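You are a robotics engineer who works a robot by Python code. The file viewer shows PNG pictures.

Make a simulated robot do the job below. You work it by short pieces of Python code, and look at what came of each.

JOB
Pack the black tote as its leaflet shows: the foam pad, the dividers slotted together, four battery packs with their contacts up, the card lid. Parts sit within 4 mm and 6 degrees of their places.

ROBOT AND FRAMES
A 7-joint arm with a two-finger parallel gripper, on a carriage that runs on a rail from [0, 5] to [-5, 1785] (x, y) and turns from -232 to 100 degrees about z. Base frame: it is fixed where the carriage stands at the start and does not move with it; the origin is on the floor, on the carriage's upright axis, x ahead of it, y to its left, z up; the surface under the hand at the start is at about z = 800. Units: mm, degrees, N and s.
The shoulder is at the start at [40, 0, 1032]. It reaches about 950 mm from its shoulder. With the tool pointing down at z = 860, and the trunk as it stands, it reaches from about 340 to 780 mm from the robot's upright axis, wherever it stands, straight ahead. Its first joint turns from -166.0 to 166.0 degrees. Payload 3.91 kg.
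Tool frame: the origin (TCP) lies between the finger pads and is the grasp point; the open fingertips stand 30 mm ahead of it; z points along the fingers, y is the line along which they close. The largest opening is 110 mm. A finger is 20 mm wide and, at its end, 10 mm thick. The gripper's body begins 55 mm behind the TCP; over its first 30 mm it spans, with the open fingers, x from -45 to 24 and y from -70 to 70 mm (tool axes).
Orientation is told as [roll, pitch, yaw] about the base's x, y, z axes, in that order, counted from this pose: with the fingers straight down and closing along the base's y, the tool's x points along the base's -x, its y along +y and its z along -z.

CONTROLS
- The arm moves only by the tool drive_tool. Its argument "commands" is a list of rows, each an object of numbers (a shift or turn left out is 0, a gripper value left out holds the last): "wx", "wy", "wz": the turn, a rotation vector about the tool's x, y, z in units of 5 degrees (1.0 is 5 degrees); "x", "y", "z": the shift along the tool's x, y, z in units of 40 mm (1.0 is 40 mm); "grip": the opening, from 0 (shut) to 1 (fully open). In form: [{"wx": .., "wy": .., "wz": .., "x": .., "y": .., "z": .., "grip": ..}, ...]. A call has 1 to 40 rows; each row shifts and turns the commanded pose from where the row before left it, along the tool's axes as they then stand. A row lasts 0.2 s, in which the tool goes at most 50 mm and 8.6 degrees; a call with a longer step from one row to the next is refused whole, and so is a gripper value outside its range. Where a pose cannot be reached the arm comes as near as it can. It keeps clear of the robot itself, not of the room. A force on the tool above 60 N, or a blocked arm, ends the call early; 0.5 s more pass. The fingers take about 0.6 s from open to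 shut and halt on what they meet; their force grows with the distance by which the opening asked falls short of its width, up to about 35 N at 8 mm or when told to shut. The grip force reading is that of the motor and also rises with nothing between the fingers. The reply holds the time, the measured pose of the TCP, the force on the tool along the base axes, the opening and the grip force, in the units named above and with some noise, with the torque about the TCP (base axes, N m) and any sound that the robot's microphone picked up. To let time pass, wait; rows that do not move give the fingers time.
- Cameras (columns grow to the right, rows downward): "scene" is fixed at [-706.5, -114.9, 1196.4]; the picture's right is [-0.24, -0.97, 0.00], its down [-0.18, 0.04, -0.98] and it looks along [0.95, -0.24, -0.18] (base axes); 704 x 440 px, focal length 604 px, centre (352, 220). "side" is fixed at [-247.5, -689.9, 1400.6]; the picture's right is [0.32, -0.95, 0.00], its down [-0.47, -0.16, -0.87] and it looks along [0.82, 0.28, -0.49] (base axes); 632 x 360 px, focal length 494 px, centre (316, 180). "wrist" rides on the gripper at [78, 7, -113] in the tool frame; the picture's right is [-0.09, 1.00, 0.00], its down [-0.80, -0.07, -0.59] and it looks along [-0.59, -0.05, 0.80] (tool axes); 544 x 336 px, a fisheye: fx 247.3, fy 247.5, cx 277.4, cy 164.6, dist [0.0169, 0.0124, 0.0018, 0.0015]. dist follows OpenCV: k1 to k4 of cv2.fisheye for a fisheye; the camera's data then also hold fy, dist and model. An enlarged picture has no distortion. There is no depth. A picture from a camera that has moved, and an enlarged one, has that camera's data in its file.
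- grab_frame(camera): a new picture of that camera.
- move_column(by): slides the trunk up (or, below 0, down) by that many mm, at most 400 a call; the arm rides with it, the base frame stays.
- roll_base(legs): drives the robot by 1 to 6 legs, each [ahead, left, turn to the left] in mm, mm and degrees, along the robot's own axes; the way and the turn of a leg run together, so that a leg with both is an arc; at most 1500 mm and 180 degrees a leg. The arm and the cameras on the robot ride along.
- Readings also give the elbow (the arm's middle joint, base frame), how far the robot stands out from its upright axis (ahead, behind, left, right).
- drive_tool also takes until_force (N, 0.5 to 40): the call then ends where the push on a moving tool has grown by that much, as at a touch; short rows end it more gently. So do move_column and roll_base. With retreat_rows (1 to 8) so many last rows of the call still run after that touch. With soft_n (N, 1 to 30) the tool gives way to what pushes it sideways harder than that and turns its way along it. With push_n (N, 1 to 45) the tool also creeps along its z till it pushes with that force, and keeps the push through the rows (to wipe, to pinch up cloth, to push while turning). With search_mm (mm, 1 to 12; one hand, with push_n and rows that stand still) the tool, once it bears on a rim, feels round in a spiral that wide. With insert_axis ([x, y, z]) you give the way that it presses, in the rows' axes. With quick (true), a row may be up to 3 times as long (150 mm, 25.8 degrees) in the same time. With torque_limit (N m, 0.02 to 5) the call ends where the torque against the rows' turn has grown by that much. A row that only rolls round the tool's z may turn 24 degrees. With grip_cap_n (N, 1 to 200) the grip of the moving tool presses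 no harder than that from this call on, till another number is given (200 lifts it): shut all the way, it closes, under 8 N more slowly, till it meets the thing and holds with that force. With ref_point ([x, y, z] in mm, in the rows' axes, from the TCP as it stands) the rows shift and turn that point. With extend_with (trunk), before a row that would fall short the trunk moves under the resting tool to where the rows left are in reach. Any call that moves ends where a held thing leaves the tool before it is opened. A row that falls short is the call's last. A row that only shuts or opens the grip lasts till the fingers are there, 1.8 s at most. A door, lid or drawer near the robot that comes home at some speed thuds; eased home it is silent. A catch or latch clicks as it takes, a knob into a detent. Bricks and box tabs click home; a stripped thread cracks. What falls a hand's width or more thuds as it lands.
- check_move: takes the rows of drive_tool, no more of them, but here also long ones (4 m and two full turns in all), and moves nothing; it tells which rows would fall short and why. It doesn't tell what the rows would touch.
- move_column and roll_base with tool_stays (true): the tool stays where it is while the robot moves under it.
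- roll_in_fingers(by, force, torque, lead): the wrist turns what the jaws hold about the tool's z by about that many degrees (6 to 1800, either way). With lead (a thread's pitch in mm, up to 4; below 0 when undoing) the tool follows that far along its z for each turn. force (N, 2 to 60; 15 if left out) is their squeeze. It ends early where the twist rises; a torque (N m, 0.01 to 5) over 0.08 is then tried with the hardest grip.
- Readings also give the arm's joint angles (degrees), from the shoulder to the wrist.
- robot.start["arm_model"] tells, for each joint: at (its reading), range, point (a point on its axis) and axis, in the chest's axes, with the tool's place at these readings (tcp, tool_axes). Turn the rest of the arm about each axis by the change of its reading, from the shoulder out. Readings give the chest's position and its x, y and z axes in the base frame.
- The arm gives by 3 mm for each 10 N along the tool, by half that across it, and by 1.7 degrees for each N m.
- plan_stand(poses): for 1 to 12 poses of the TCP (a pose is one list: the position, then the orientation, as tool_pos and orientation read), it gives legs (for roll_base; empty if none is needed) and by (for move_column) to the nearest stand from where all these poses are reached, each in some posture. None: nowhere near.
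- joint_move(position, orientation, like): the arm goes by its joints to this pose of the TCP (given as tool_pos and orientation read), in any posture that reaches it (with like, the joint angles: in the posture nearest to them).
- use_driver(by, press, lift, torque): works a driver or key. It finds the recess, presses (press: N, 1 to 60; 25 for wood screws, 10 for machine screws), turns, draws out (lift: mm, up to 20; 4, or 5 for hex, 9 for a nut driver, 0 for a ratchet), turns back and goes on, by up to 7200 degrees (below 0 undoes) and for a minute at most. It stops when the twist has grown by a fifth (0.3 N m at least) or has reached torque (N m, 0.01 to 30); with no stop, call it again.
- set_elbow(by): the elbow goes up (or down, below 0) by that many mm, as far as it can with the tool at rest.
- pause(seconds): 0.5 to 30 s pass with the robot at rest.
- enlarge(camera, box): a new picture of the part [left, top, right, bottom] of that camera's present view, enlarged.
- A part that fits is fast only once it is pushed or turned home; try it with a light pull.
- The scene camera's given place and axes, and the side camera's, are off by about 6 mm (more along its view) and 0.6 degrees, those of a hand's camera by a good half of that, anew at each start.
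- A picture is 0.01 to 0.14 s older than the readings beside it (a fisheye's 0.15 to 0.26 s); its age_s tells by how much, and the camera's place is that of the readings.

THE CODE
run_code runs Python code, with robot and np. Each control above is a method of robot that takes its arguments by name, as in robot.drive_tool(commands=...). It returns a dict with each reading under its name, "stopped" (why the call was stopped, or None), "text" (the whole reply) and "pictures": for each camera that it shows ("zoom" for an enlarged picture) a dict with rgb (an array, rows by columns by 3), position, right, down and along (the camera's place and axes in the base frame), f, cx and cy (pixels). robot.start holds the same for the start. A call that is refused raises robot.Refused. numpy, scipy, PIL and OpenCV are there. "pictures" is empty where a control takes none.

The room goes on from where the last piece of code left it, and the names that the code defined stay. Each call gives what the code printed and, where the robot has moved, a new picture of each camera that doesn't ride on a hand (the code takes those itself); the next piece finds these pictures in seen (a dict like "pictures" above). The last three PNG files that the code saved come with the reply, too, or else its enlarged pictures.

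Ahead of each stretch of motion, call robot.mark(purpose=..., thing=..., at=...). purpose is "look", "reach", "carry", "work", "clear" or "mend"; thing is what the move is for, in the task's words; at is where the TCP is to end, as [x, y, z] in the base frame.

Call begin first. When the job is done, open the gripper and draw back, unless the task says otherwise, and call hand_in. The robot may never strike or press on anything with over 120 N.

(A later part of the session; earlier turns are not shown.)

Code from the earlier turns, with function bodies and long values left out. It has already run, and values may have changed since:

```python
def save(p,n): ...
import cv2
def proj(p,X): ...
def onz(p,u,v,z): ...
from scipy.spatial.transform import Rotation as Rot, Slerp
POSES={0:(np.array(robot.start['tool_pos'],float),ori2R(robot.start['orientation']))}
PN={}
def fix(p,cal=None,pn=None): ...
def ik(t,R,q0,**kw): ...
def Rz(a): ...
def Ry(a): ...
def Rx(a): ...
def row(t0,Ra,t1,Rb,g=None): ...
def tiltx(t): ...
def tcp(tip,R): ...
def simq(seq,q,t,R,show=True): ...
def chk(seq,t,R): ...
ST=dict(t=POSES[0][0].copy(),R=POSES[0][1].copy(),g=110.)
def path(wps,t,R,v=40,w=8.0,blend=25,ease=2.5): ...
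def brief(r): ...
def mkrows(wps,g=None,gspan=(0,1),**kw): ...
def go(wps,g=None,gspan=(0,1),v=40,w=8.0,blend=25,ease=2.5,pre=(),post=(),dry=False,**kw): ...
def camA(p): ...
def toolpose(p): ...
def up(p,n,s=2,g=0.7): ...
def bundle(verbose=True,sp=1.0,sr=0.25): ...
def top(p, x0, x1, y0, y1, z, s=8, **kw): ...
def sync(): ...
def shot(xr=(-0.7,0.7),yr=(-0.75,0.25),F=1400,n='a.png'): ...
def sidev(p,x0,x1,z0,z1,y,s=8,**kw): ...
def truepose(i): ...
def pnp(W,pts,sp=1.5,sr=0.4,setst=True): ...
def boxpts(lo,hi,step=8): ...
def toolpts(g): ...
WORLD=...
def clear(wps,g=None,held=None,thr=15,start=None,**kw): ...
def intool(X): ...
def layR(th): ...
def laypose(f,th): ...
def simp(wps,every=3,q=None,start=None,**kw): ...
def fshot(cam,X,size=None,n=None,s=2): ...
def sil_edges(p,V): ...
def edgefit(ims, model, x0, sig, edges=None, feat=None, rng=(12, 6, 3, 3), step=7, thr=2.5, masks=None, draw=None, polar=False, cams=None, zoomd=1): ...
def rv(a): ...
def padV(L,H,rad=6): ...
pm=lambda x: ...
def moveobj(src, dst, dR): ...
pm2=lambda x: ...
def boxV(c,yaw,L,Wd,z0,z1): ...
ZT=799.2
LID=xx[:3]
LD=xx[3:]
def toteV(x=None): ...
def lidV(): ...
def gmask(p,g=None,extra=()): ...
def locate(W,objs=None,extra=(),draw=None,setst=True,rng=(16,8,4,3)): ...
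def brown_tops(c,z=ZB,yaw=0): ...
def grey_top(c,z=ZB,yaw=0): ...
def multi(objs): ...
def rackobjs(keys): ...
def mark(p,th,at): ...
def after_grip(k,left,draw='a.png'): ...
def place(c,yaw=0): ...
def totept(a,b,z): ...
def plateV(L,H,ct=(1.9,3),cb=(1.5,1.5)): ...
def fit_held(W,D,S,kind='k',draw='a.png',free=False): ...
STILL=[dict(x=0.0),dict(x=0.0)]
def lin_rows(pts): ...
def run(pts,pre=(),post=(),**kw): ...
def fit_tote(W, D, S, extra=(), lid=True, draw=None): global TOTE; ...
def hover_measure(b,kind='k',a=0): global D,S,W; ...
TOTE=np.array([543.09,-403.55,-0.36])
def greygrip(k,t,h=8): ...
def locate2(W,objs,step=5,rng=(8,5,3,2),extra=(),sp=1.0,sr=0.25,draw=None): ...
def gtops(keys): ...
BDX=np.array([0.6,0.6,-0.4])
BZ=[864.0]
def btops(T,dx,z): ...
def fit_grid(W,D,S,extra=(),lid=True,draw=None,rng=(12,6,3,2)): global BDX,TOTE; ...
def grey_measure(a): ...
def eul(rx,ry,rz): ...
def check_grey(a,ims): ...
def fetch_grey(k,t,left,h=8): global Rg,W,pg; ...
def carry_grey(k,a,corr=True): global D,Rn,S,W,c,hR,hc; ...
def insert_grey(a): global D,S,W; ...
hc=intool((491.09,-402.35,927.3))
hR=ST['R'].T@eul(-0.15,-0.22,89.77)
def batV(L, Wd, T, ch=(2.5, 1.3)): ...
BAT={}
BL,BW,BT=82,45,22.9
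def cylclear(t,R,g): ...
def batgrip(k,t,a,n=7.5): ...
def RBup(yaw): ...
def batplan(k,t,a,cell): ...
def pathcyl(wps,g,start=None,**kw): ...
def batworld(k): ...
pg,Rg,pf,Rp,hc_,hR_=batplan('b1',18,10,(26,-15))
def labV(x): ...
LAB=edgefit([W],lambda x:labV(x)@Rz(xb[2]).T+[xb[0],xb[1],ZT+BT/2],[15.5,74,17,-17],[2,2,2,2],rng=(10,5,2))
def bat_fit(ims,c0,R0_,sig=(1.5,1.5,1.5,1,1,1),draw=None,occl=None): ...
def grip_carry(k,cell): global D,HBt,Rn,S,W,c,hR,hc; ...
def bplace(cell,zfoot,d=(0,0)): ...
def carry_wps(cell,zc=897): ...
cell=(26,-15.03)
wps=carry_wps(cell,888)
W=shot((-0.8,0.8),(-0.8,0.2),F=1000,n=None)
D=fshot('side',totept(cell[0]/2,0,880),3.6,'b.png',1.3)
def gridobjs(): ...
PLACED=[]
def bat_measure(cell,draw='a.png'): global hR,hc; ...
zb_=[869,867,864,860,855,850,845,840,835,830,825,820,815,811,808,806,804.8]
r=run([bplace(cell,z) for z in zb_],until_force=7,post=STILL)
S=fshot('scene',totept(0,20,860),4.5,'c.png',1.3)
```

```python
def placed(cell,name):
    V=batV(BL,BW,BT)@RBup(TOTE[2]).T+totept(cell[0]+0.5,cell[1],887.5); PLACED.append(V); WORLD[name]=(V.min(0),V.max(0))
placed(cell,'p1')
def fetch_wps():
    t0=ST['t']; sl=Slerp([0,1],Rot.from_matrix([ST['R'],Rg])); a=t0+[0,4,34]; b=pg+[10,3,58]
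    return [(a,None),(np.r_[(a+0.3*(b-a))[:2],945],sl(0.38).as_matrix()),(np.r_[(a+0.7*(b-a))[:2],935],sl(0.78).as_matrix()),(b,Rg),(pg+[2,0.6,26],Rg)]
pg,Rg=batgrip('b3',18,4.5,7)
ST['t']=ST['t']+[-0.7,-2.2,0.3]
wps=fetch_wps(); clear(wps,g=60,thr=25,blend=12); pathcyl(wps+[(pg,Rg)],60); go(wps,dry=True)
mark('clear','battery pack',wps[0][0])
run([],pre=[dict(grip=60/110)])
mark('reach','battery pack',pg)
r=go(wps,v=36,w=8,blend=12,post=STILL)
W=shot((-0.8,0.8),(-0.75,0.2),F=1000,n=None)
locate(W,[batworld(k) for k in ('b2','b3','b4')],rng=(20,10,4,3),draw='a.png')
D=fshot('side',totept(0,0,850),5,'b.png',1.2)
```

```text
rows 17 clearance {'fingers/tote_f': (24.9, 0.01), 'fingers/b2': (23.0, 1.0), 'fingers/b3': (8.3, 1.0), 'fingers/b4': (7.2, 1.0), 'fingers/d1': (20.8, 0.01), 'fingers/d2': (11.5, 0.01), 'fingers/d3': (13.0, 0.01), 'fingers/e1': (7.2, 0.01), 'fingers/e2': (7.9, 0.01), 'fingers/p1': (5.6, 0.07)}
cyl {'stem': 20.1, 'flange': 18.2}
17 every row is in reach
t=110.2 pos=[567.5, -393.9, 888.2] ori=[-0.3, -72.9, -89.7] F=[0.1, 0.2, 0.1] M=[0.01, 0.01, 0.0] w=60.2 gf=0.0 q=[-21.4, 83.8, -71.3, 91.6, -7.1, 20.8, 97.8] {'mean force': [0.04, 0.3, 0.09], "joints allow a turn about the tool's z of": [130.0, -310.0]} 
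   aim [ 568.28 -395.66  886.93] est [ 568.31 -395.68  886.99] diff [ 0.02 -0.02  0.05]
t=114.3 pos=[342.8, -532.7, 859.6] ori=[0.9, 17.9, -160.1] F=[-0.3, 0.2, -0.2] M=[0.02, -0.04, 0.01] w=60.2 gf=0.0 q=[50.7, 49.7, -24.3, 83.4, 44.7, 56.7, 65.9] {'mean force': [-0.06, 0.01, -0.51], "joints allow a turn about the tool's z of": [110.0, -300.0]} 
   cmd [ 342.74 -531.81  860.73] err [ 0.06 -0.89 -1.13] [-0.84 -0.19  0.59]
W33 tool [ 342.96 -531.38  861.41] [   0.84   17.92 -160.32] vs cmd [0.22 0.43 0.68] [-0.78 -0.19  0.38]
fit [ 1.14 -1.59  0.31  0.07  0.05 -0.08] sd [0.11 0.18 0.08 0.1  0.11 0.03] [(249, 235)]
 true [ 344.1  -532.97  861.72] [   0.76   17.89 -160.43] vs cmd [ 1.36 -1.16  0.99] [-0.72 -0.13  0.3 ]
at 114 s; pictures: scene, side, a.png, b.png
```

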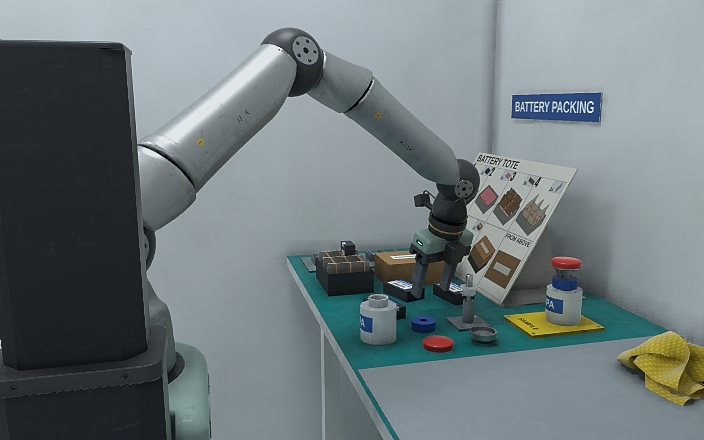

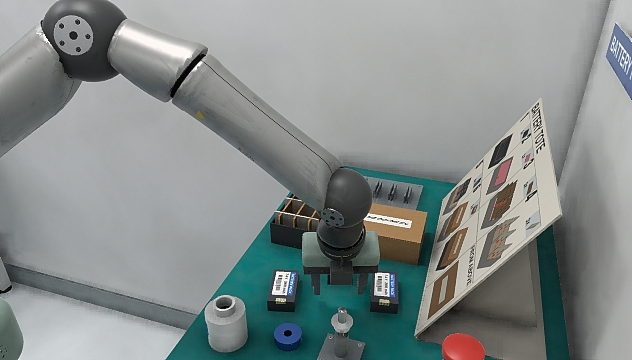

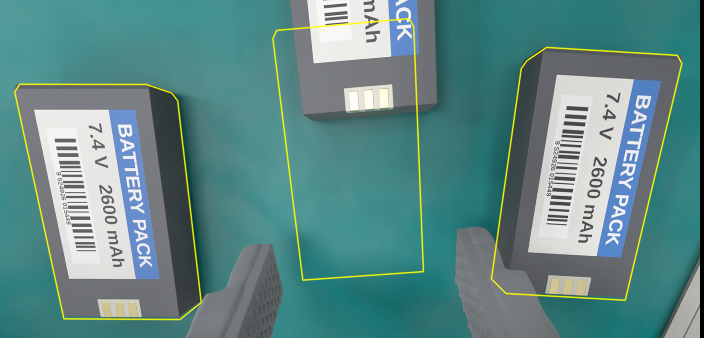

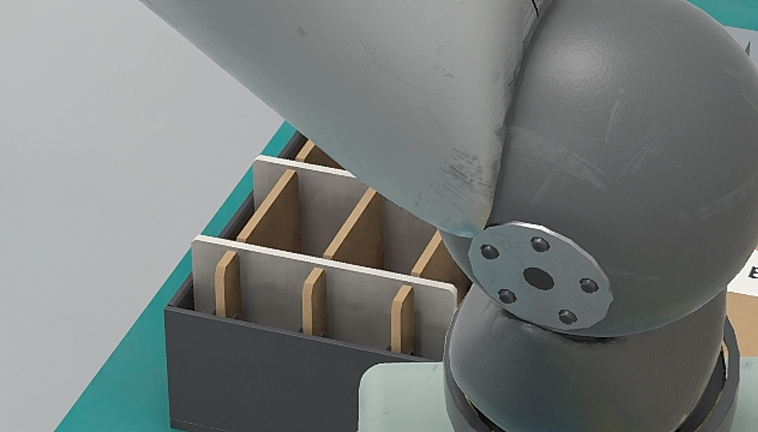

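```python
print(r['text'])
save(ST['w'],'c.png')
S=fshot('scene',(420,-510,830),3.5,'b.png',1.8)
W=shot((-0.8,0.8),(-0.8,0.2),F=1000,n=None)
locate(W,[batworld(k) for k in ('b2','b4')],rng=(20,10,4,3))
up(W,'a.png',0.7)
```

```text
time_s: 114.3
tool_pos: [342.8, -532.7, 859.6]
orientation: [0.9, 17.9, -160.1]
wrist_force: [-0.3, 0.2, -0.2]
mean force: [-0.06, 0.01, -0.51]
moment: [0.02, -0.04, 0.01]
gripper_width: 60.2
grasp_force: 0.0
joint angles: [50.7, 49.7, -24.3, 83.4, 44.7, 56.7, 65.9]
elbow: [227.3, -250.3, 1252.9]
joints allow a turn about the tool's z of: [110.0, -300.0]
trunk travel left (down, up): [-476.0, 114.0]
robot x, y, heading: [-1.9, 0.7, -0.1]
stands out: [402.0, 209.0, 1995.0, 603.0]
chest position: [-0.3, 0.9, 1029.9]
chest axes: [[1.0, 0.0, 0.0], [0.0, 1.0, 0.0], [0.0, 0.0, 1.0]]
W34 tool [ 342.96 -531.38  861.41] [   0.84   17.92 -160.32] vs cmd [-1.14  1.59 -0.31] [-0.07 -0.05  0.08]
fit [ 1.14 -1.5   0.32  0.02  0.07 -0.08] sd [0.11 0.19 0.08 0.11 0.11 0.03] [(241, 233)]
 true [ 344.1  -532.88  861.73] [   0.79   17.86 -160.42] vs cmd [0.01 0.09 0.01] [-0.04  0.02  0.  ]
at 114 s; pictures: c.png, b.png, a.png
```

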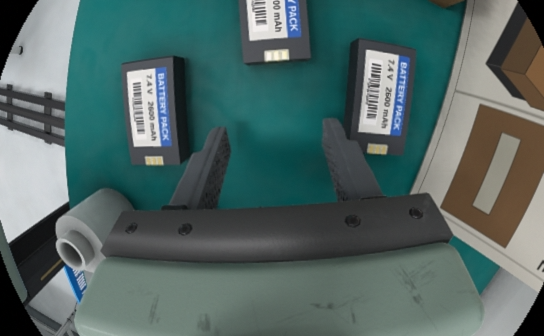

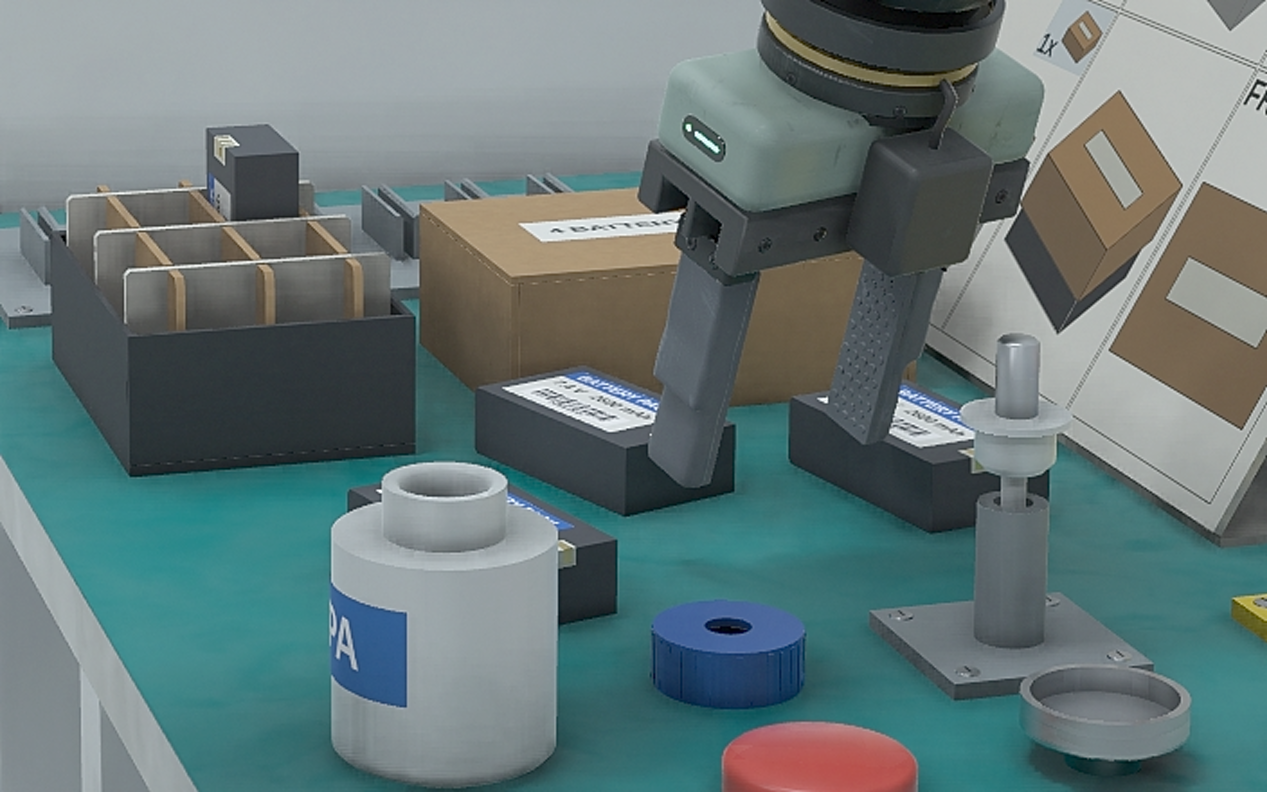

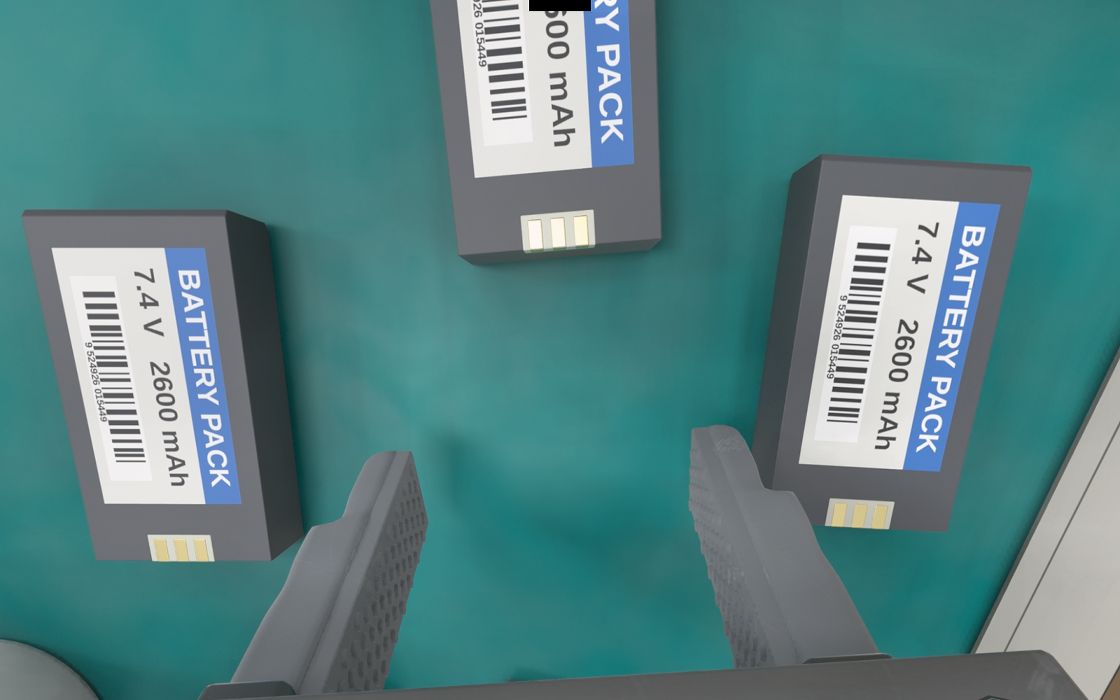

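```python
p=fix(W); A=onz(p,457/0.7,254/0.7,ZT+BT); B=onz(p,661/0.7,237/0.7,ZT+BT); m=(A+B)/2; yaw=np.degrees(np.arctan2(*(A-B)[[1,0]]))-90; print(m,yaw,np.linalg.norm(A-B))
c,Rn=bat_fit([W,S],(m[0],m[1],ZT+BT/2),Rz(yaw),sig=(2,2,.5,.2,.2,2),draw='a.png')
yaw=np.degrees(np.arctan2(Rn[1,0],Rn[0,0])); print(c,yaw,'moved',c[:2]-BAT['b3'][:2])
BAT['b3']=np.r_[c[:2],yaw]; V=batworld('b3'); WORLD['b3']=(V.min(0),V.max(0)); print(WORLD['b3'])
print(LID); edgefit([S],lambda x:boxV(x[:2],x[2],LD[0],LD[1],ZT,ZT+LD[2]),LID,[2,2,1],masks=[gmask(S)],rng=(6,3))
print(TOTE); edgefit([S],toteV,TOTE,[2,2,1],rng=(6,3))
```

```text
[ 401.16 -518.53  822.1 ] 19.056674404398038 45.001447546013885
fit [ 400.16 -519.08  810.25    0.04   -0.07    0.02] sd [0.04 0.05 0.14 0.19 0.14 0.08] [(268, 264), (41, 40)]
[ 400.16 -519.08  810.25] 19.078340990083344 moved [54.91 11.77]
(array([ 392.8 , -540.35,  799.2 ]), array([ 484.58, -471.84,  822.1 ]))
[ 547.37 -565.13    0.82]
fit [ 547.62 -565.25    0.77] sd [0.89 0.52 0.74] [(43, 32)]
[ 542.41 -403.58   -0.21]
fit [ 542.19 -403.39   -0.17] sd [0.6  0.22 0.21] [(84, 74)]
at 114 s; pictures: a.png
```

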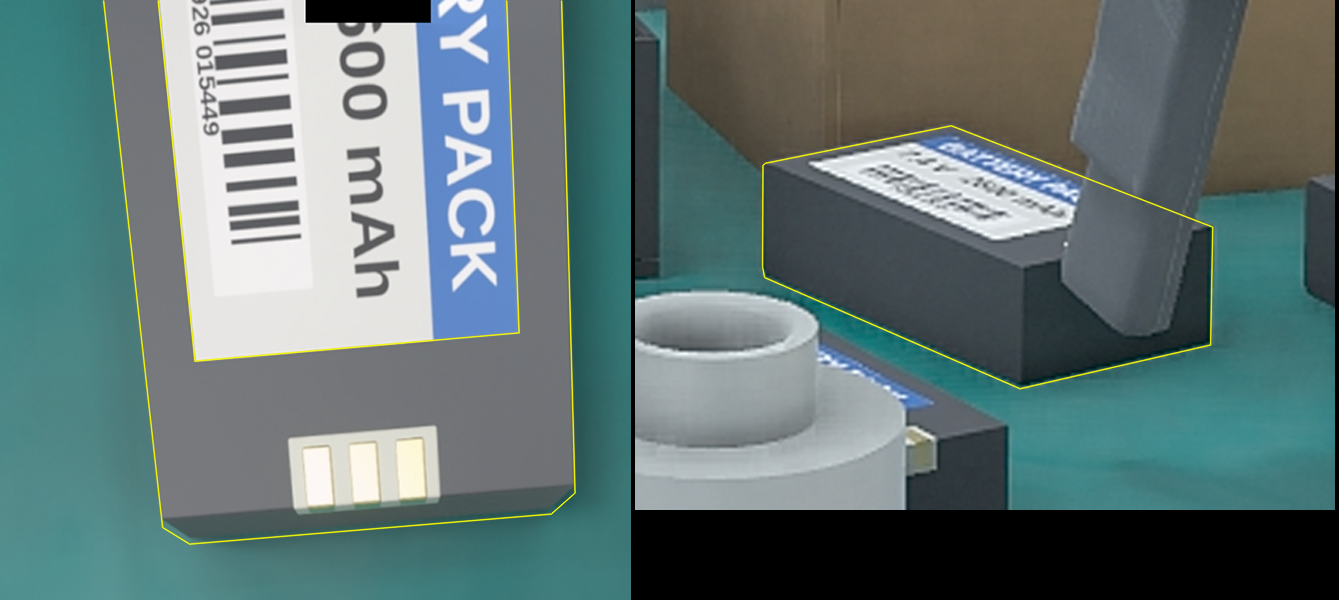

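```python
pg,Rg=batgrip('b3',18,4.5,7)
mark('reach','battery pack',pg)
wps=[(pg+[-8,-2.5,22],Rg),(pg,Rg)]
r=go(wps,v=24,blend=10,ease=2.5,post=STILL)
def held_fit(k,draw=None):
    global W
    W=shot((-0.5,0.5),(-0.8,0.2),F=1000,n=None); i=W['pose']; t,R=POSES[i]
    PN[i]=np.r_[ST['t']-t,np.degrees(Rot.from_matrix(ST['R']@R.T).as_rotvec())]
    x=BAT[k]; return bat_fit([W],(x[0],x[1],ZT+BT/2),Rz(x[2]),sig=(1.5,1.5,.7,.3,.3,.7),draw=draw)
c,Rn=held_fit('b3','a.png')
```

```text
t=115.8 pos=[394.7, -520.3, 833.4] ori=[-0.3, 18.0, -160.5] F=[0.6, -0.4, 1.2] M=[-0.03, 0.0, 0.01] w=60.2 gf=0.1 q=[47.3, 54.0, -23.0, 79.4, 45.6, 55.7, 70.8] {'mean force': [0.2, -0.21, 0.41], "joints allow a turn about the tool's z of": [110.0, -300.0]} 
   cmd [ 395.65 -520.64  834.73] err [-0.95  0.34 -1.33] [0.27 0.09 0.51]
W35 tool [ 395.52 -519.99  834.65] [  -0.15   18.   -160.62] vs cmd [-0.13  0.66 -0.08] [0.13 0.05 0.35]
fit [ 399.85 -519.9   811.14   -0.22   -0.12   -0.2 ] sd [0.02 0.04 0.17 0.21 0.17 0.04] [(517, 507)]
at 116 s; pictures: scene, side, a.png
```

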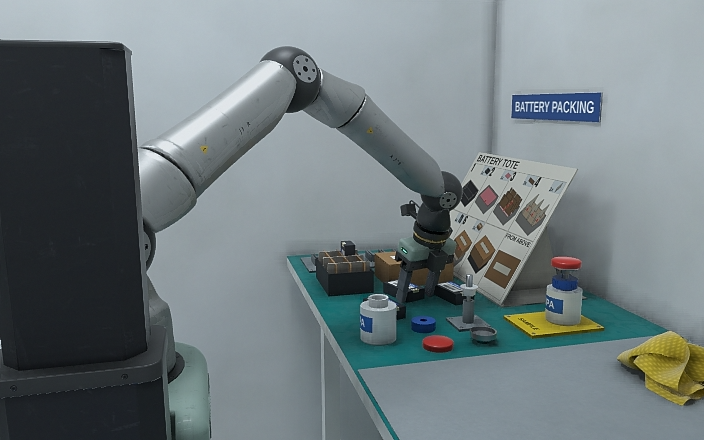

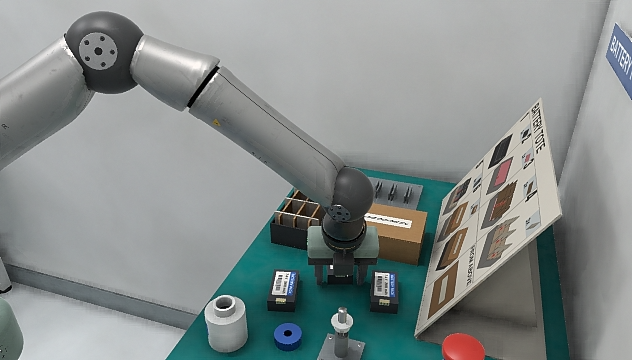

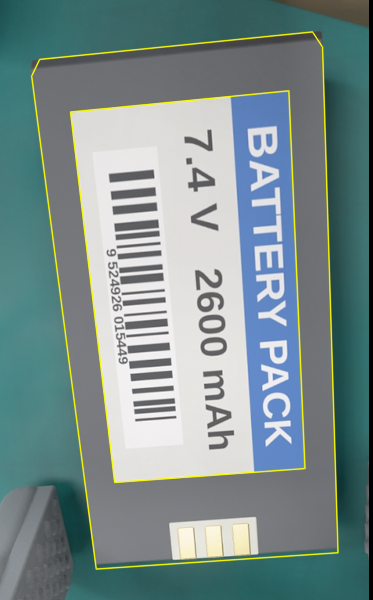

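```python
def close_on(k):
    global hc,hR,HBt
    r=run([],pre=[dict(grip=0.0)]); assert 40<r['gripper_width']<46.5 and not r['stopped']
    c,Rn=held_fit(k,'a.png'); hc=intool(c); hR=ST['R'].T@Rn; print('in tool',hc)
    WORLD.pop(k); HBt=boxpts((0,-22.5,-11.4),(82,22.5,11.4),4)@hR.T+hc
close_on('b3'); cell=(-26,-15.03)
def carry_wps(cell,zc=897,d=(-0.7,-2),lift=(0,0,45)):
    hov=bplace(cell,872,d); t0=ST['t']; sl=Slerp([0,1],Rot.from_matrix([ST['R'],hov[1]])); p2=bplace(cell,zc,d)[0]
    return [(t0+lift,None),(np.r_[(t0+0.15*(p2-t0))[:2],p2[2]-28],sl(0.3).as_matrix()),(np.r_[(t0+0.55*(p2-t0))[:2],p2[2]+6],sl(0.72).as_matrix()),(p2,hov[1]),hov]
wps=carry_wps(cell,895,lift=(-5,0,50)); clear(wps,g=45,held=HBt,thr=22,blend=12); go(wps,dry=True)
```

```text
t=116.8 pos=[394.6, -520.3, 833.5] ori=[-0.3, 18.0, -160.5] F=[0.0, -0.8, -0.5] M=[-0.02, 0.01, 0.0] w=44.3 gf=34.8 q=[47.4, 54.0, -22.9, 79.4, 45.6, 55.7, 70.8] {'mean force': [-0.12, 0.24, -0.25], "joints allow a turn about the tool's z of": [110.0, -300.0]} 
   aim [ 395.65 -520.64  834.73] est [ 395.53 -520.64  834.81] diff [-0.11  0.    0.07]
W36 tool [ 395.4  -519.99  834.73] [  -0.14   18.04 -160.6 ] vs cmd [-0.24  0.66 -0.01] [0.14 0.01 0.36]
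fit [ 399.62 -519.31  810.72   -0.19   -0.12   -0.78] sd [0.03 0.05 0.19 0.21 0.19 0.04] [(478, 471)]
in tool [-3.43  0.04 24.14]
rows 18 clearance {'fingers/table': (7.7, 0.01), 'fingers/b2': (18.1, 0.06), 'fingers/b4': (12.4, 0.01), 'held/table': (3.8, 0.01), 'held/lid': (9.3, 0.01), 'held/tote_n': (18.4, 0.15), 'held/tote_r': (18.4, 0.15), 'held/d2': (8.1, 1.0), 'held/d3': (7.0, 1.0), 'held/e2': (7.5, 1.0), 'held/e3': (7.1, 1.0), 'held/p1': (7.6, 1.0)}
18 every row is in reach
at 117 s; pictures: scene, side, a.png
```

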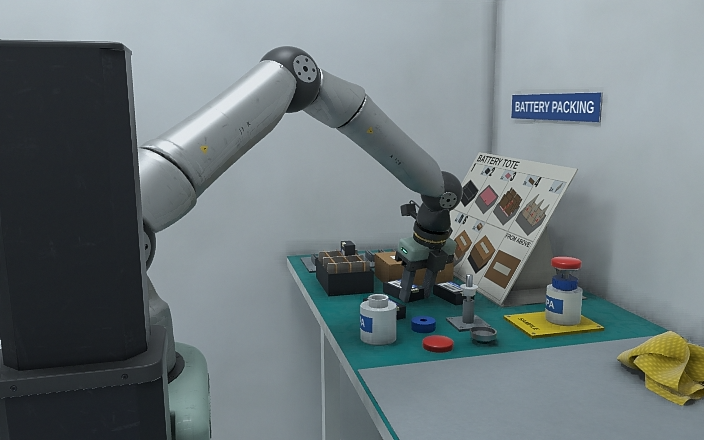

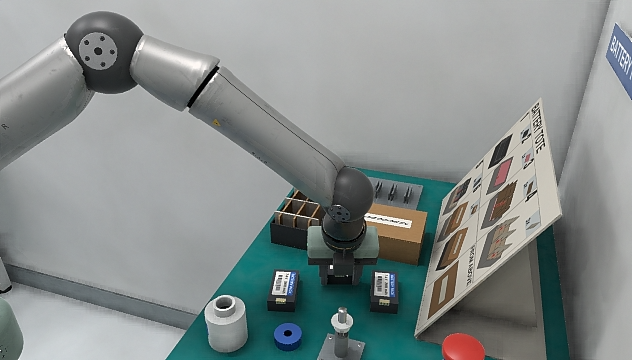

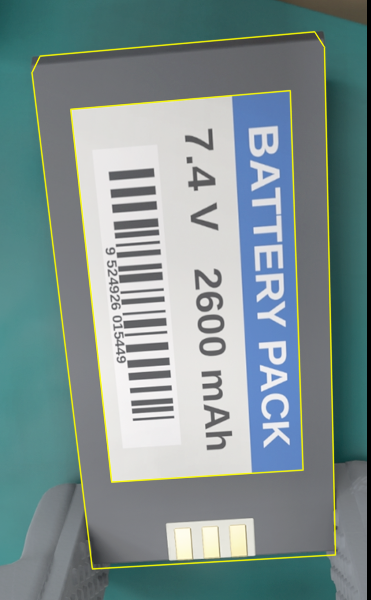

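```python
def carry_bat(wps):
    global W,D,S,r
    mark('carry','battery pack',bplace(cell,805.3 if cell[0]>0 else 821)[0])
    r=go(wps,v=34,w=7.5,blend=12,post=STILL)
    W=shot((-0.8,0.8),(-0.8,0.2),F=1000,n=None)
    D=fshot('side',totept(cell[0]/2,0,890),3.4); S=fshot('scene',totept(cell[0]/2,0,885),5)
    bat_measure(cell)
carry_bat(wps)
```

```text
t=121.2 pos=[516.5, -395.7, 957.1] ori=[-1.9, -71.8, -88.8] F=[0.0, 0.3, -0.4] M=[0.02, -0.03, 0.07] w=44.3 gf=34.7 q=[-24.7, 74.1, -74.6, 103.3, -9.8, 15.3, 91.7] {'mean force': [0.05, 0.38, -1.37], "joints allow a turn about the tool's z of": [140.0, -310.0]} 
   cmd [ 516.34 -396.5   958.17] err [ 0.16  0.8  -1.07] [ 0.24 -0.19 -0.18]
W37 tool [ 515.56 -396.08  957.04] [ -1.52 -71.75 -88.96] vs cmd [-0.79  0.42 -1.13] [ 0.29 -0.31  0.03]
fit [  -0.12    1.7    -0.35   -0.66   -0.02   -0.51  515.12 -418.38  952.7
   -0.59   -0.08    0.19] sd [0.16 0.15 0.08 0.1  0.06 0.16 0.12 0.19 0.05 0.2  0.07 0.24] [(743, 705), (44, 43), (60, 48)]
 true vs cmd [-0.91  2.12 -1.48]
 by hand [ 515.06 -418.43  952.68] [ 515.53 -418.96  870.68]
 top [ 515.12 -418.38  952.7 ] foot [ 515.68 -418.8   870.71] rot [-0.29 -0.39  0.22] cell [ 516.85 -418.52    0.  ]
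at 121 s; pictures: scene, side, a.png
```

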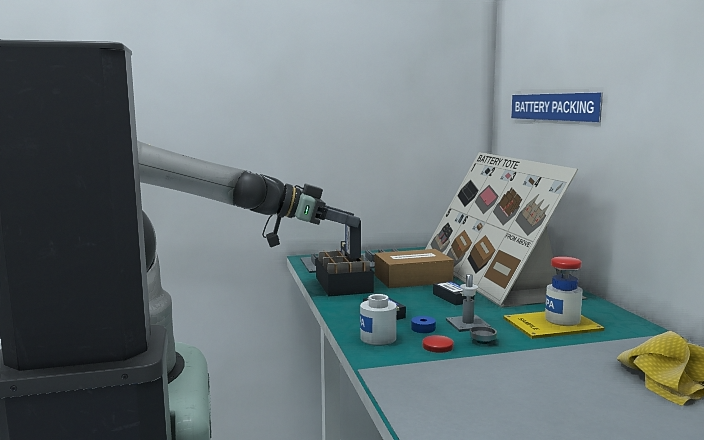

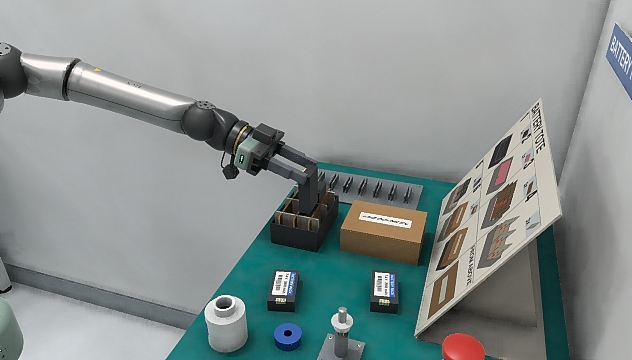

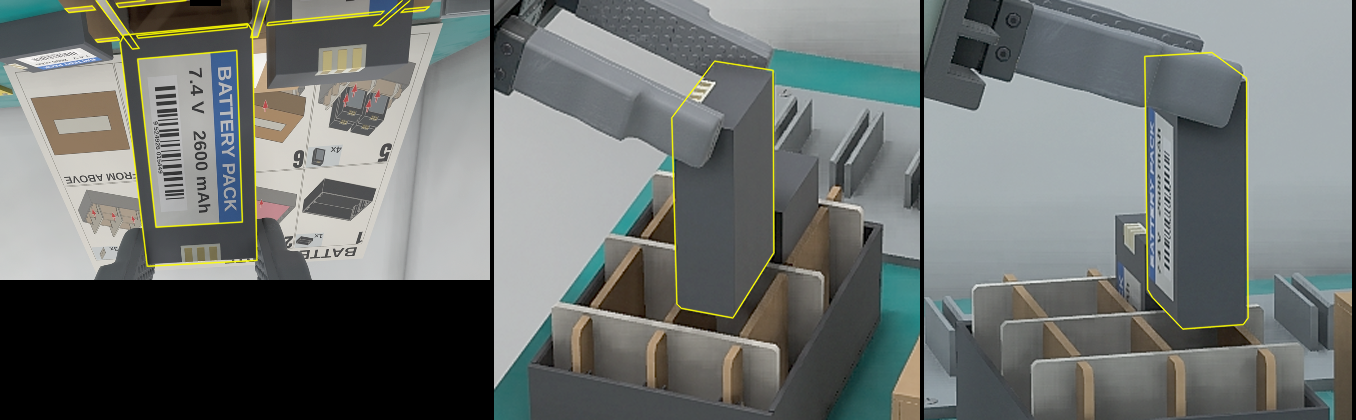

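```python
def lowest_foot():
    t,R=bplace(cell,820); F=toolpts(45)['fingers']@R.T+t; return 820+(887.7+1.2-F[:,2].min())
zf=lowest_foot(); print(zf)
zb_=[868,864.5,860,855,850,845,840,835,830,826,zf+1.5,zf]
r=run([bplace(cell,z) for z in zb_],until_force=6,post=[dict(x=0.0)])
assert not r['stopped']
mark('clear','battery pack',ST['t']+[0,4,24])
r=run([],pre=[dict(grip=56/110)])
S=fshot('scene',totept(0,0,870),6,'c.png',1.2); D=fshot('side',totept(0,0,865),5,'b.png',1.2)
```

```text
821.9968809526735
t=124.0 pos=[517.2, -396.1, 909.4] ori=[-3.3, -71.6, -87.1] F=[0.1, 0.0, -0.9] M=[0.01, 0.0, 0.01] w=44.3 gf=35.0 q=[-23.9, 79.8, -72.4, 102.2, -7.3, 14.3, 94.4] {"joints allow a turn about the tool's z of": [140.0, -320.0]} 
   aim [ 517.29 -394.55  908.11] est [ 516.23 -395.38  908.62] diff [-1.06 -0.83  0.5 ]
t=124.6 pos=[517.2, -396.1, 909.6] ori=[-3.3, -71.6, -87.1] F=[-0.7, 0.3, 0.0] M=[0.01, -0.02, -0.01] w=56.2 gf=0.1 q=[-23.9, 79.8, -72.4, 102.2, -7.3, 14.3, 94.4] {'mean force': [-0.03, 0.13, -0.69], "joints allow a turn about the tool's z of": [140.0, -320.0]} 
   aim [ 517.29 -394.55  908.11] est [ 517.38 -394.55  908.2 ] diff [ 0.09 -0.    0.08]
at 125 s; pictures: scene, side, c.png, b.png
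```

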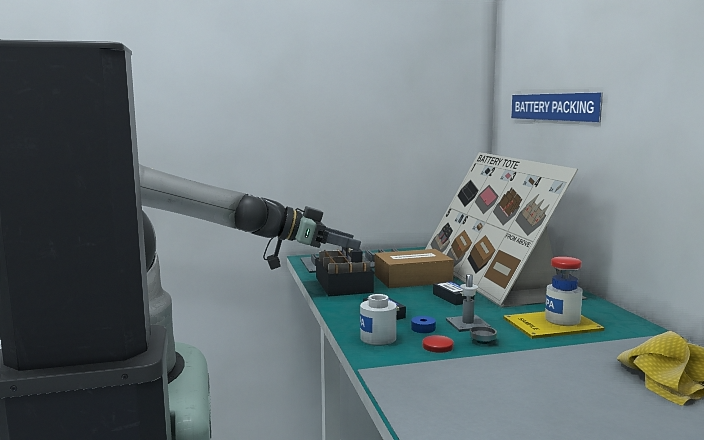

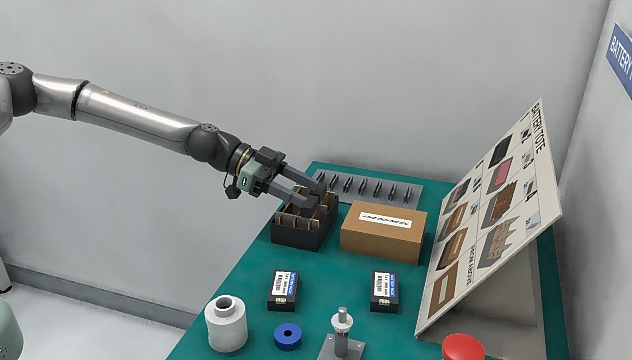

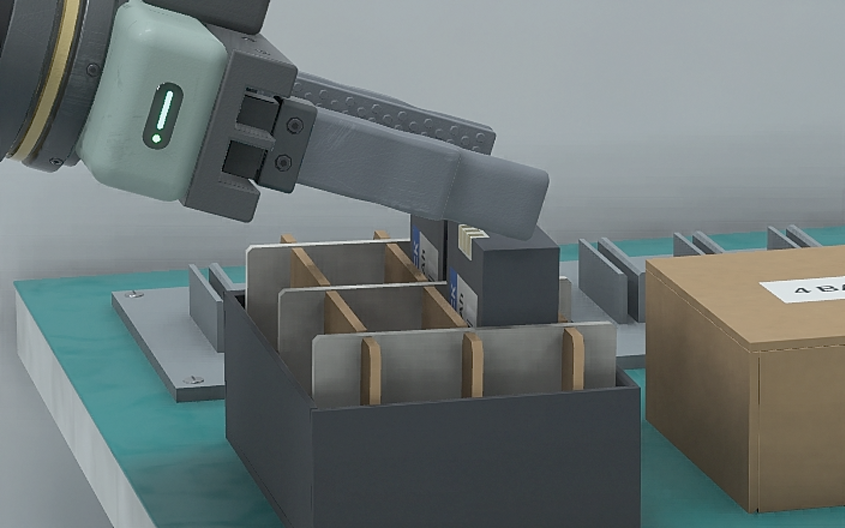

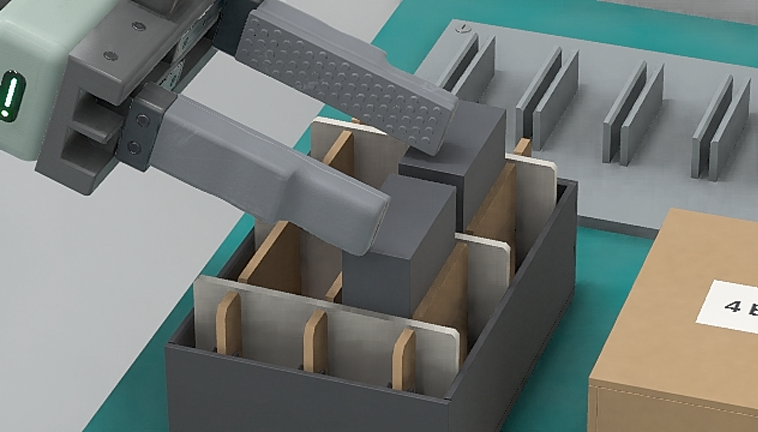

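```python
placed(cell,'p2')
def check_lying(k):
    x=BAT[k]; c0=np.array([x[0],x[1],ZT+BT/2]); m=c0+Rz(x[2])@[40,0,0]
    return bat_fit([fshot('side',m,6),fshot('scene',m,6)],c0,Rz(x[2]),sig=(2,2,.3,.2,.2,1))
for k in ('b2','b4'): print(k,BAT[k][:3]); check_lying(k)
pg,Rg=batgrip('b2',16,10,7)
ST['t']=ST['t']+[0.3,-2.6,0.8]
def fetch_wps(up_=34):
    t0=ST['t']; sl=Slerp([0,1],Rot.from_matrix([ST['R'],Rg])); a=t0+[0,4,up_]; b=pg+[10,3,58]
    return [(a,None),(np.r_[(a+0.3*(b-a))[:2],950],sl(0.38).as_matrix()),(np.r_[(a+0.7*(b-a))[:2],938],sl(0.78).as_matrix()),(b,Rg),(pg+[2,0.6,26],Rg)]
wps=fetch_wps(20); clear(wps,g=60,thr=18,blend=12); pathcyl(wps+[(pg,Rg)],60); go(wps,dry=True)
mark('reach','battery pack',pg)
r=go(wps,g=60,gspan=(0.2,1),v=36,w=8,blend=12,post=STILL)
W=shot((-0.6,1.2),(-0.75,0.2),F=1000,n=None)
locate(W,[batworld(k) for k in ('b2','b4')],rng=(20,10,4,3),draw='a.png')
```

```text
b2 [ 304.81 -445.3    14.57]
fit [ 304.65 -445.28  810.68   -0.03    0.05    0.03] sd [0.15 0.1  0.13 0.16 0.13 0.12] [(133, 123), (63, 50)]
b4 [ 357.01 -606.48   11.57]
fit [ 356.91 -606.45  810.69   -0.01    0.06   -0.02] sd [0.17 0.1  0.14 0.15 0.12 0.12] [(132, 116), (84, 70)]
rows 17 clearance {'fingers/b2': (7.5, 1.0), 'fingers/p1': (5.7, 0.01), 'fingers/p2': (9.4, 0.01)}
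cyl {'bottle': 21.0, 'neck': 15.3}
17 every row is in reach
t=129.1 pos=[308.8, -444.9, 862.9] ori=[-0.6, 15.6, -164.9] F=[-0.2, 0.2, 0.3] M=[0.0, 0.0, 0.02] w=60.5 gf=0.0 q=[43.9, 39.3, -27.6, 105.0, 46.8, 47.7, 64.0] {'mean force': [-0.44, 0.1, -0.11], "joints allow a turn about the tool's z of": [120.0, -320.0]} 
   cmd [ 308.48 -444.26  861.04] err [ 0.32 -0.64  1.86] [0.46 0.53 0.69]
W38 tool [ 309.53 -444.11  862.07] [  -0.55   15.73 -164.76] vs cmd [1.05 0.16 1.04] [0.44 0.4  0.82]
fit [ 0.49 -0.13  0.44  0.42  0.44 -0.41] sd [0.12 0.1  0.23 0.09 0.13 0.03] [(247, 204)]
 true [ 310.02 -444.24  862.51] [  -1.09   15.41 -165.31] vs cmd [1.54 0.03 1.47] [0.86 0.84 0.41]
at 129 s; pictures: scene, side, a.png
```

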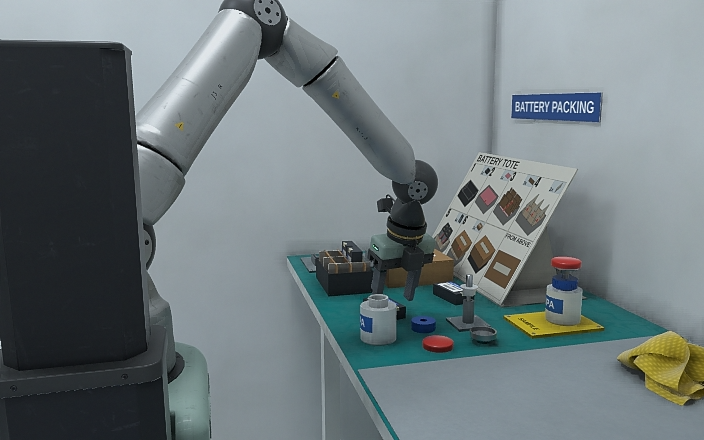

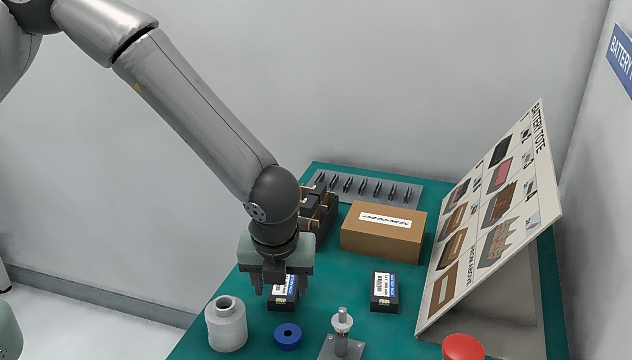

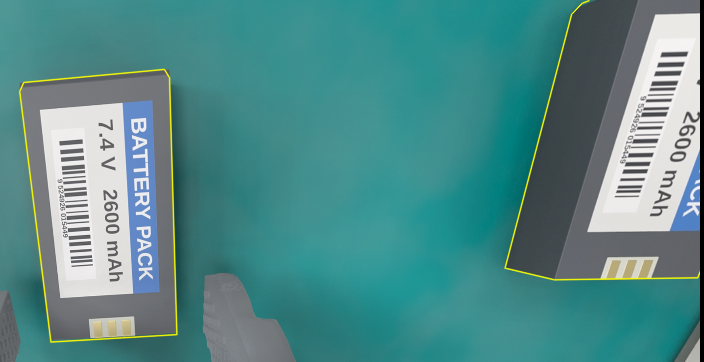

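```python
ST['R']=rv([-0.3,-0.3,0.1])@ST['R']
def grip_bat(k):
    global hc,hR,HBt
    r=go([(pg,Rg)],v=14,ease=2,post=[dict(x=0.0),dict(grip=0.0)]); assert 43<r['gripper_width']<46 and not r['stopped']
    c,Rn=held_fit(k); hc=intool(c); hR=ST['R'].T@Rn; print('in tool',hc)
    assert np.linalg.norm(c[:2]-BAT[k][:2])<2.5
    WORLD.pop(k); HBt=boxpts((0,-22.5,-11.4),(82,22.5,11.4),4)@hR.T+hc
grip_bat('b2'); cell=(26,15.03)
wps=carry_wps(cell,905,d=(0,-1.5),lift=(4,0,45)); clear(wps,g=45,held=HBt,thr=22,blend=12); pathcyl(wps,45); go(wps,dry=True)
up(W,'a.png',0.4)
```

```text
t=130.9 pos=[305.3, -445.9, 834.7] ori=[0.4, 16.0, -165.1] F=[-0.1, 0.3, -0.7] M=[0.01, 0.03, -0.04] w=44.2 gf=35.4 q=[45.9, 41.6, -25.4, 106.2, 50.3, 44.0, 60.1] {'mean force': [-0.01, -0.06, -0.02], "joints allow a turn about the tool's z of": [120.0, -320.0]} 
   cmd [ 306.48 -444.86  835.04] err [-1.18 -1.04 -0.34] [-0.37 -0.1   0.22]
W39 tool [ 304.58 -444.2   836.01] [   0.24   16.07 -165.16] vs cmd [-1.9   0.67  0.98] [-0.21 -0.13  0.21]
fit [ 304.94 -445.39  810.38   -0.05   -0.03   -0.14] sd [0.03 0.05 0.19 0.22 0.2  0.04] [(460, 452)]
in tool [-8.36  0.12 23.26]
rows 18 clearance {'fingers/table': (8.1, 0.01), 'held/table': (3.6, 0.01), 'held/d1': (7.9, 1.0), 'held/d2': (7.0, 1.0), 'held/e1': (7.3, 1.0), 'held/e2': (7.3, 1.0), 'held/p1': (5.5, 1.0), 'held/p2': (8.4, 0.93)}
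cyl {'bottle': 25.0, 'neck': 17.5}
18 every row is in reach
at 131 s; pictures: scene, side, a.png
```

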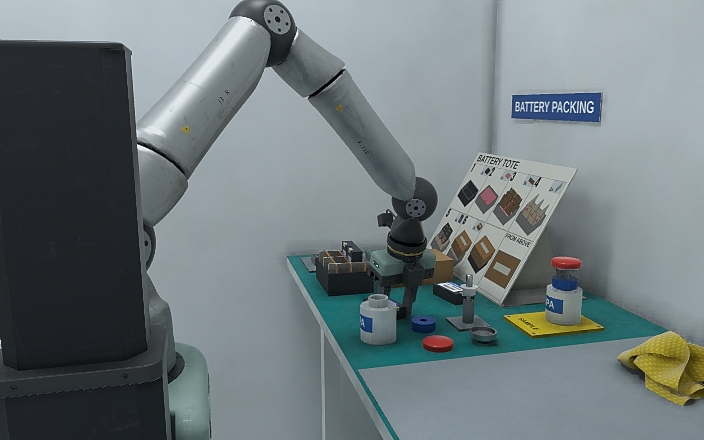

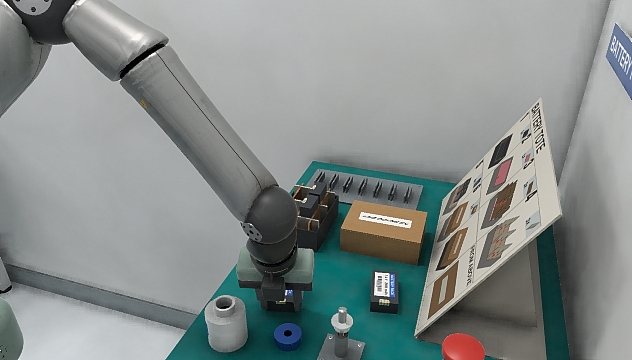

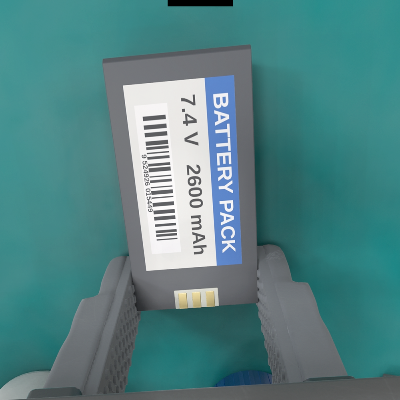

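```python
carry_bat(wps)
clear([bplace(cell,805)],g=45,start=bplace(cell,830),thr=15)
```

```text
t=135.2 pos=[566.1, -366.2, 951.2] ori=[0.0, -74.2, -89.9] F=[0.7, 0.1, -1.2] M=[0.06, -0.01, 0.03] w=44.2 gf=34.8 q=[-26.2, 77.0, -73.8, 95.6, -11.4, 23.3, 96.4] {'mean force': [-0.2, 0.32, -1.37], "joints allow a turn about the tool's z of": [130.0, -310.0]} 
   cmd [ 568.95 -365.49  952.37] err [-2.85 -0.71 -1.17] [-0.18 -0.14  0.37]
W40 tool [ 566.58 -365.74  953.27] [  0.22 -74.2  -90.27] vs cmd [-2.37 -0.25  0.91] [-0.19 -0.2   0.21]
fit [   3.18    2.39   -2.26   -0.82    1.     -0.79  569.53 -388.21  953.07
   -0.61    1.     -0.69] sd [0.09 0.15 0.06 0.06 0.03 0.1  0.09 0.26 0.05 0.25 0.05 0.31] [(954, 881), (32, 28), (57, 17)]
 true vs cmd [ 0.81  2.13 -1.35]
 by hand [ 569.55 -387.98  953.08] [ 568.39 -389.41  871.1 ]
 top [ 569.53 -388.21  953.07] foot [ 568.38 -389.35  871.09] rot [-0.8   0.8  -0.48] cell [ 568.96 -388.65    0.  ]
rows 2 clearance {'fingers/d1': (6.5, 1.0), 'fingers/d2': (12.1, 1.0), 'fingers/e1': (2.4, 1.0), 'fingers/e2': (2.6, 1.0), 'fingers/p1': (11.7, 1.0), 'fingers/p2': (11.8, 1.0)}
at 135 s; pictures: scene, side, a.png
```

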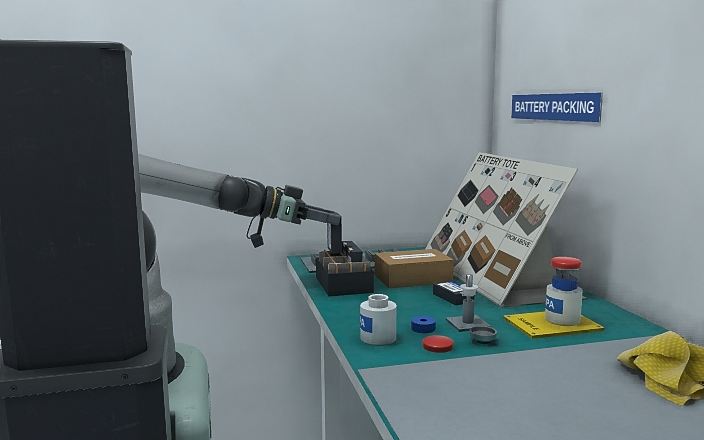

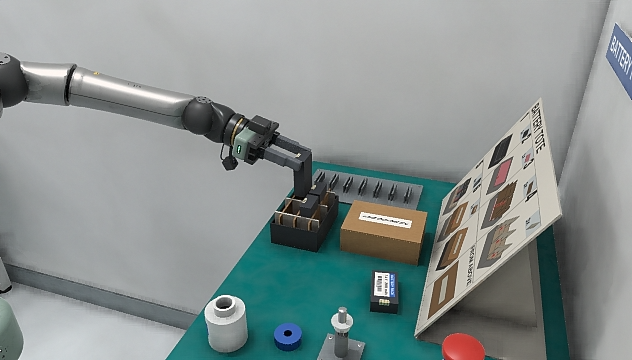

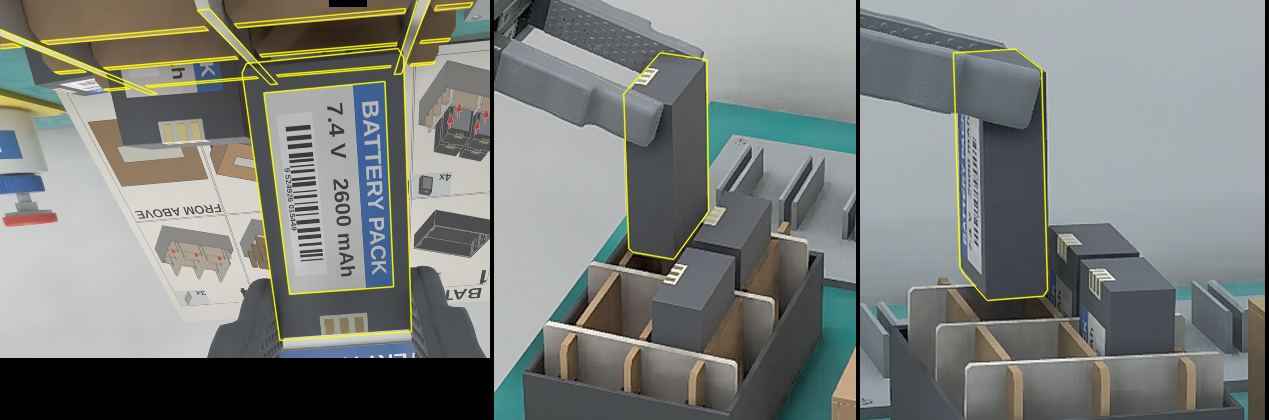

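```python
tW,RW=POSES[W['pose']]
cf,Rf=bat_fit([D,S],(568.3,-388.8,953.2),RW@hR,sig=(1.5,1.5,1,.5,.5,.5),draw='a.png')
print('top',cf,'foot',cf+BL*Rf[:,0],np.degrees(Rot.from_matrix(Rf@RBup(TOTE[2]).T).as_rotvec()))
print(edgefit([D,S],toteV,TOTE,[2,2,1],rng=(4,3)))
```

```text
fit [ 567.09 -389.03  953.39   -0.32    0.18   -0.21] sd [0.51 0.22 0.29 0.24 0.43 0.27] [(38, 38), (63, 61)]
top [ 567.09 -389.03  953.39] foot [ 567.12 -389.46  871.39] [-0.3  -0.02  0.11]
fit [ 542.65 -403.63   -0.17] sd [0.48 0.12 0.13] [(52, 40), (65, 45)]
[ 542.65 -403.63   -0.17]
at 135 s; pictures: a.png
```

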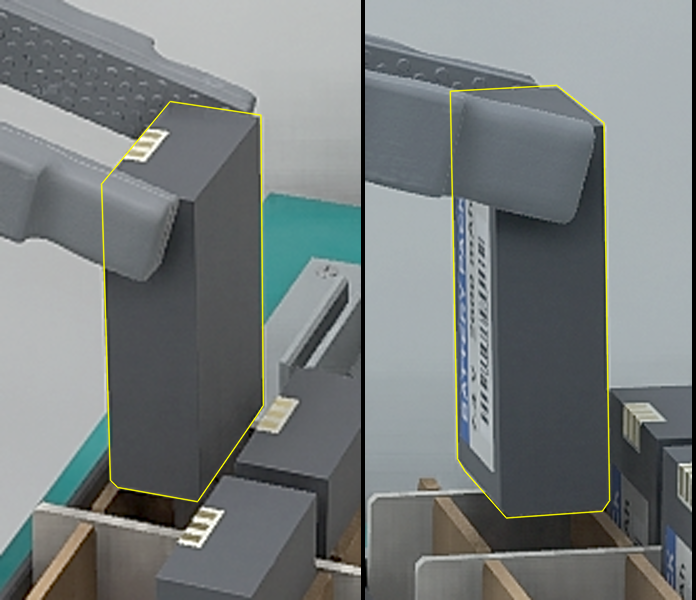

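```python
ST['R']=rv([-0.05,0.1,0])@Rf@hR.T; ST['t']=np.array([567.9,-389.0,953.25])-ST['R']@hc
zb_=[869,865,860,855,850,845,840,835,830,825,820,815,811,808,806.2,805.1]
r=run([bplace(cell,z) for z in zb_],until_force=7,post=STILL)
print('top',ST['t']+ST['R']@hc)
print(BAT['b4'][:3]); check_lying('b4')
S=fshot('scene',totept(0,20,860),5,'c.png',1.1)
```

```text
t=139.0 pos=[567.7, -365.5, 886.5] ori=[-0.1, -74.2, -89.8] F=[-0.5, -0.1, 2.0] M=[-0.02, 0.05, 0.02] w=44.2 gf=35.0 q=[-25.4, 84.6, -71.5, 93.7, -8.3, 22.6, 100.8] {'mean force': [0.22, -0.24, 1.46], "joints allow a turn about the tool's z of": [120.0, -310.0]} 
   aim [ 569.01 -363.76  885.39] est [ 568.64 -364.25  884.52] diff [-0.37 -0.49 -0.87]
top [ 568.96 -388.65  887.1 ]
[ 357.01 -606.48   11.57]
fit [ 356.93 -606.46  810.68    0.01    0.06   -0.02] sd [0.17 0.1  0.14 0.15 0.12 0.12] [(132, 115), (84, 75)]
at 139 s; pictures: scene, side, c.png
```

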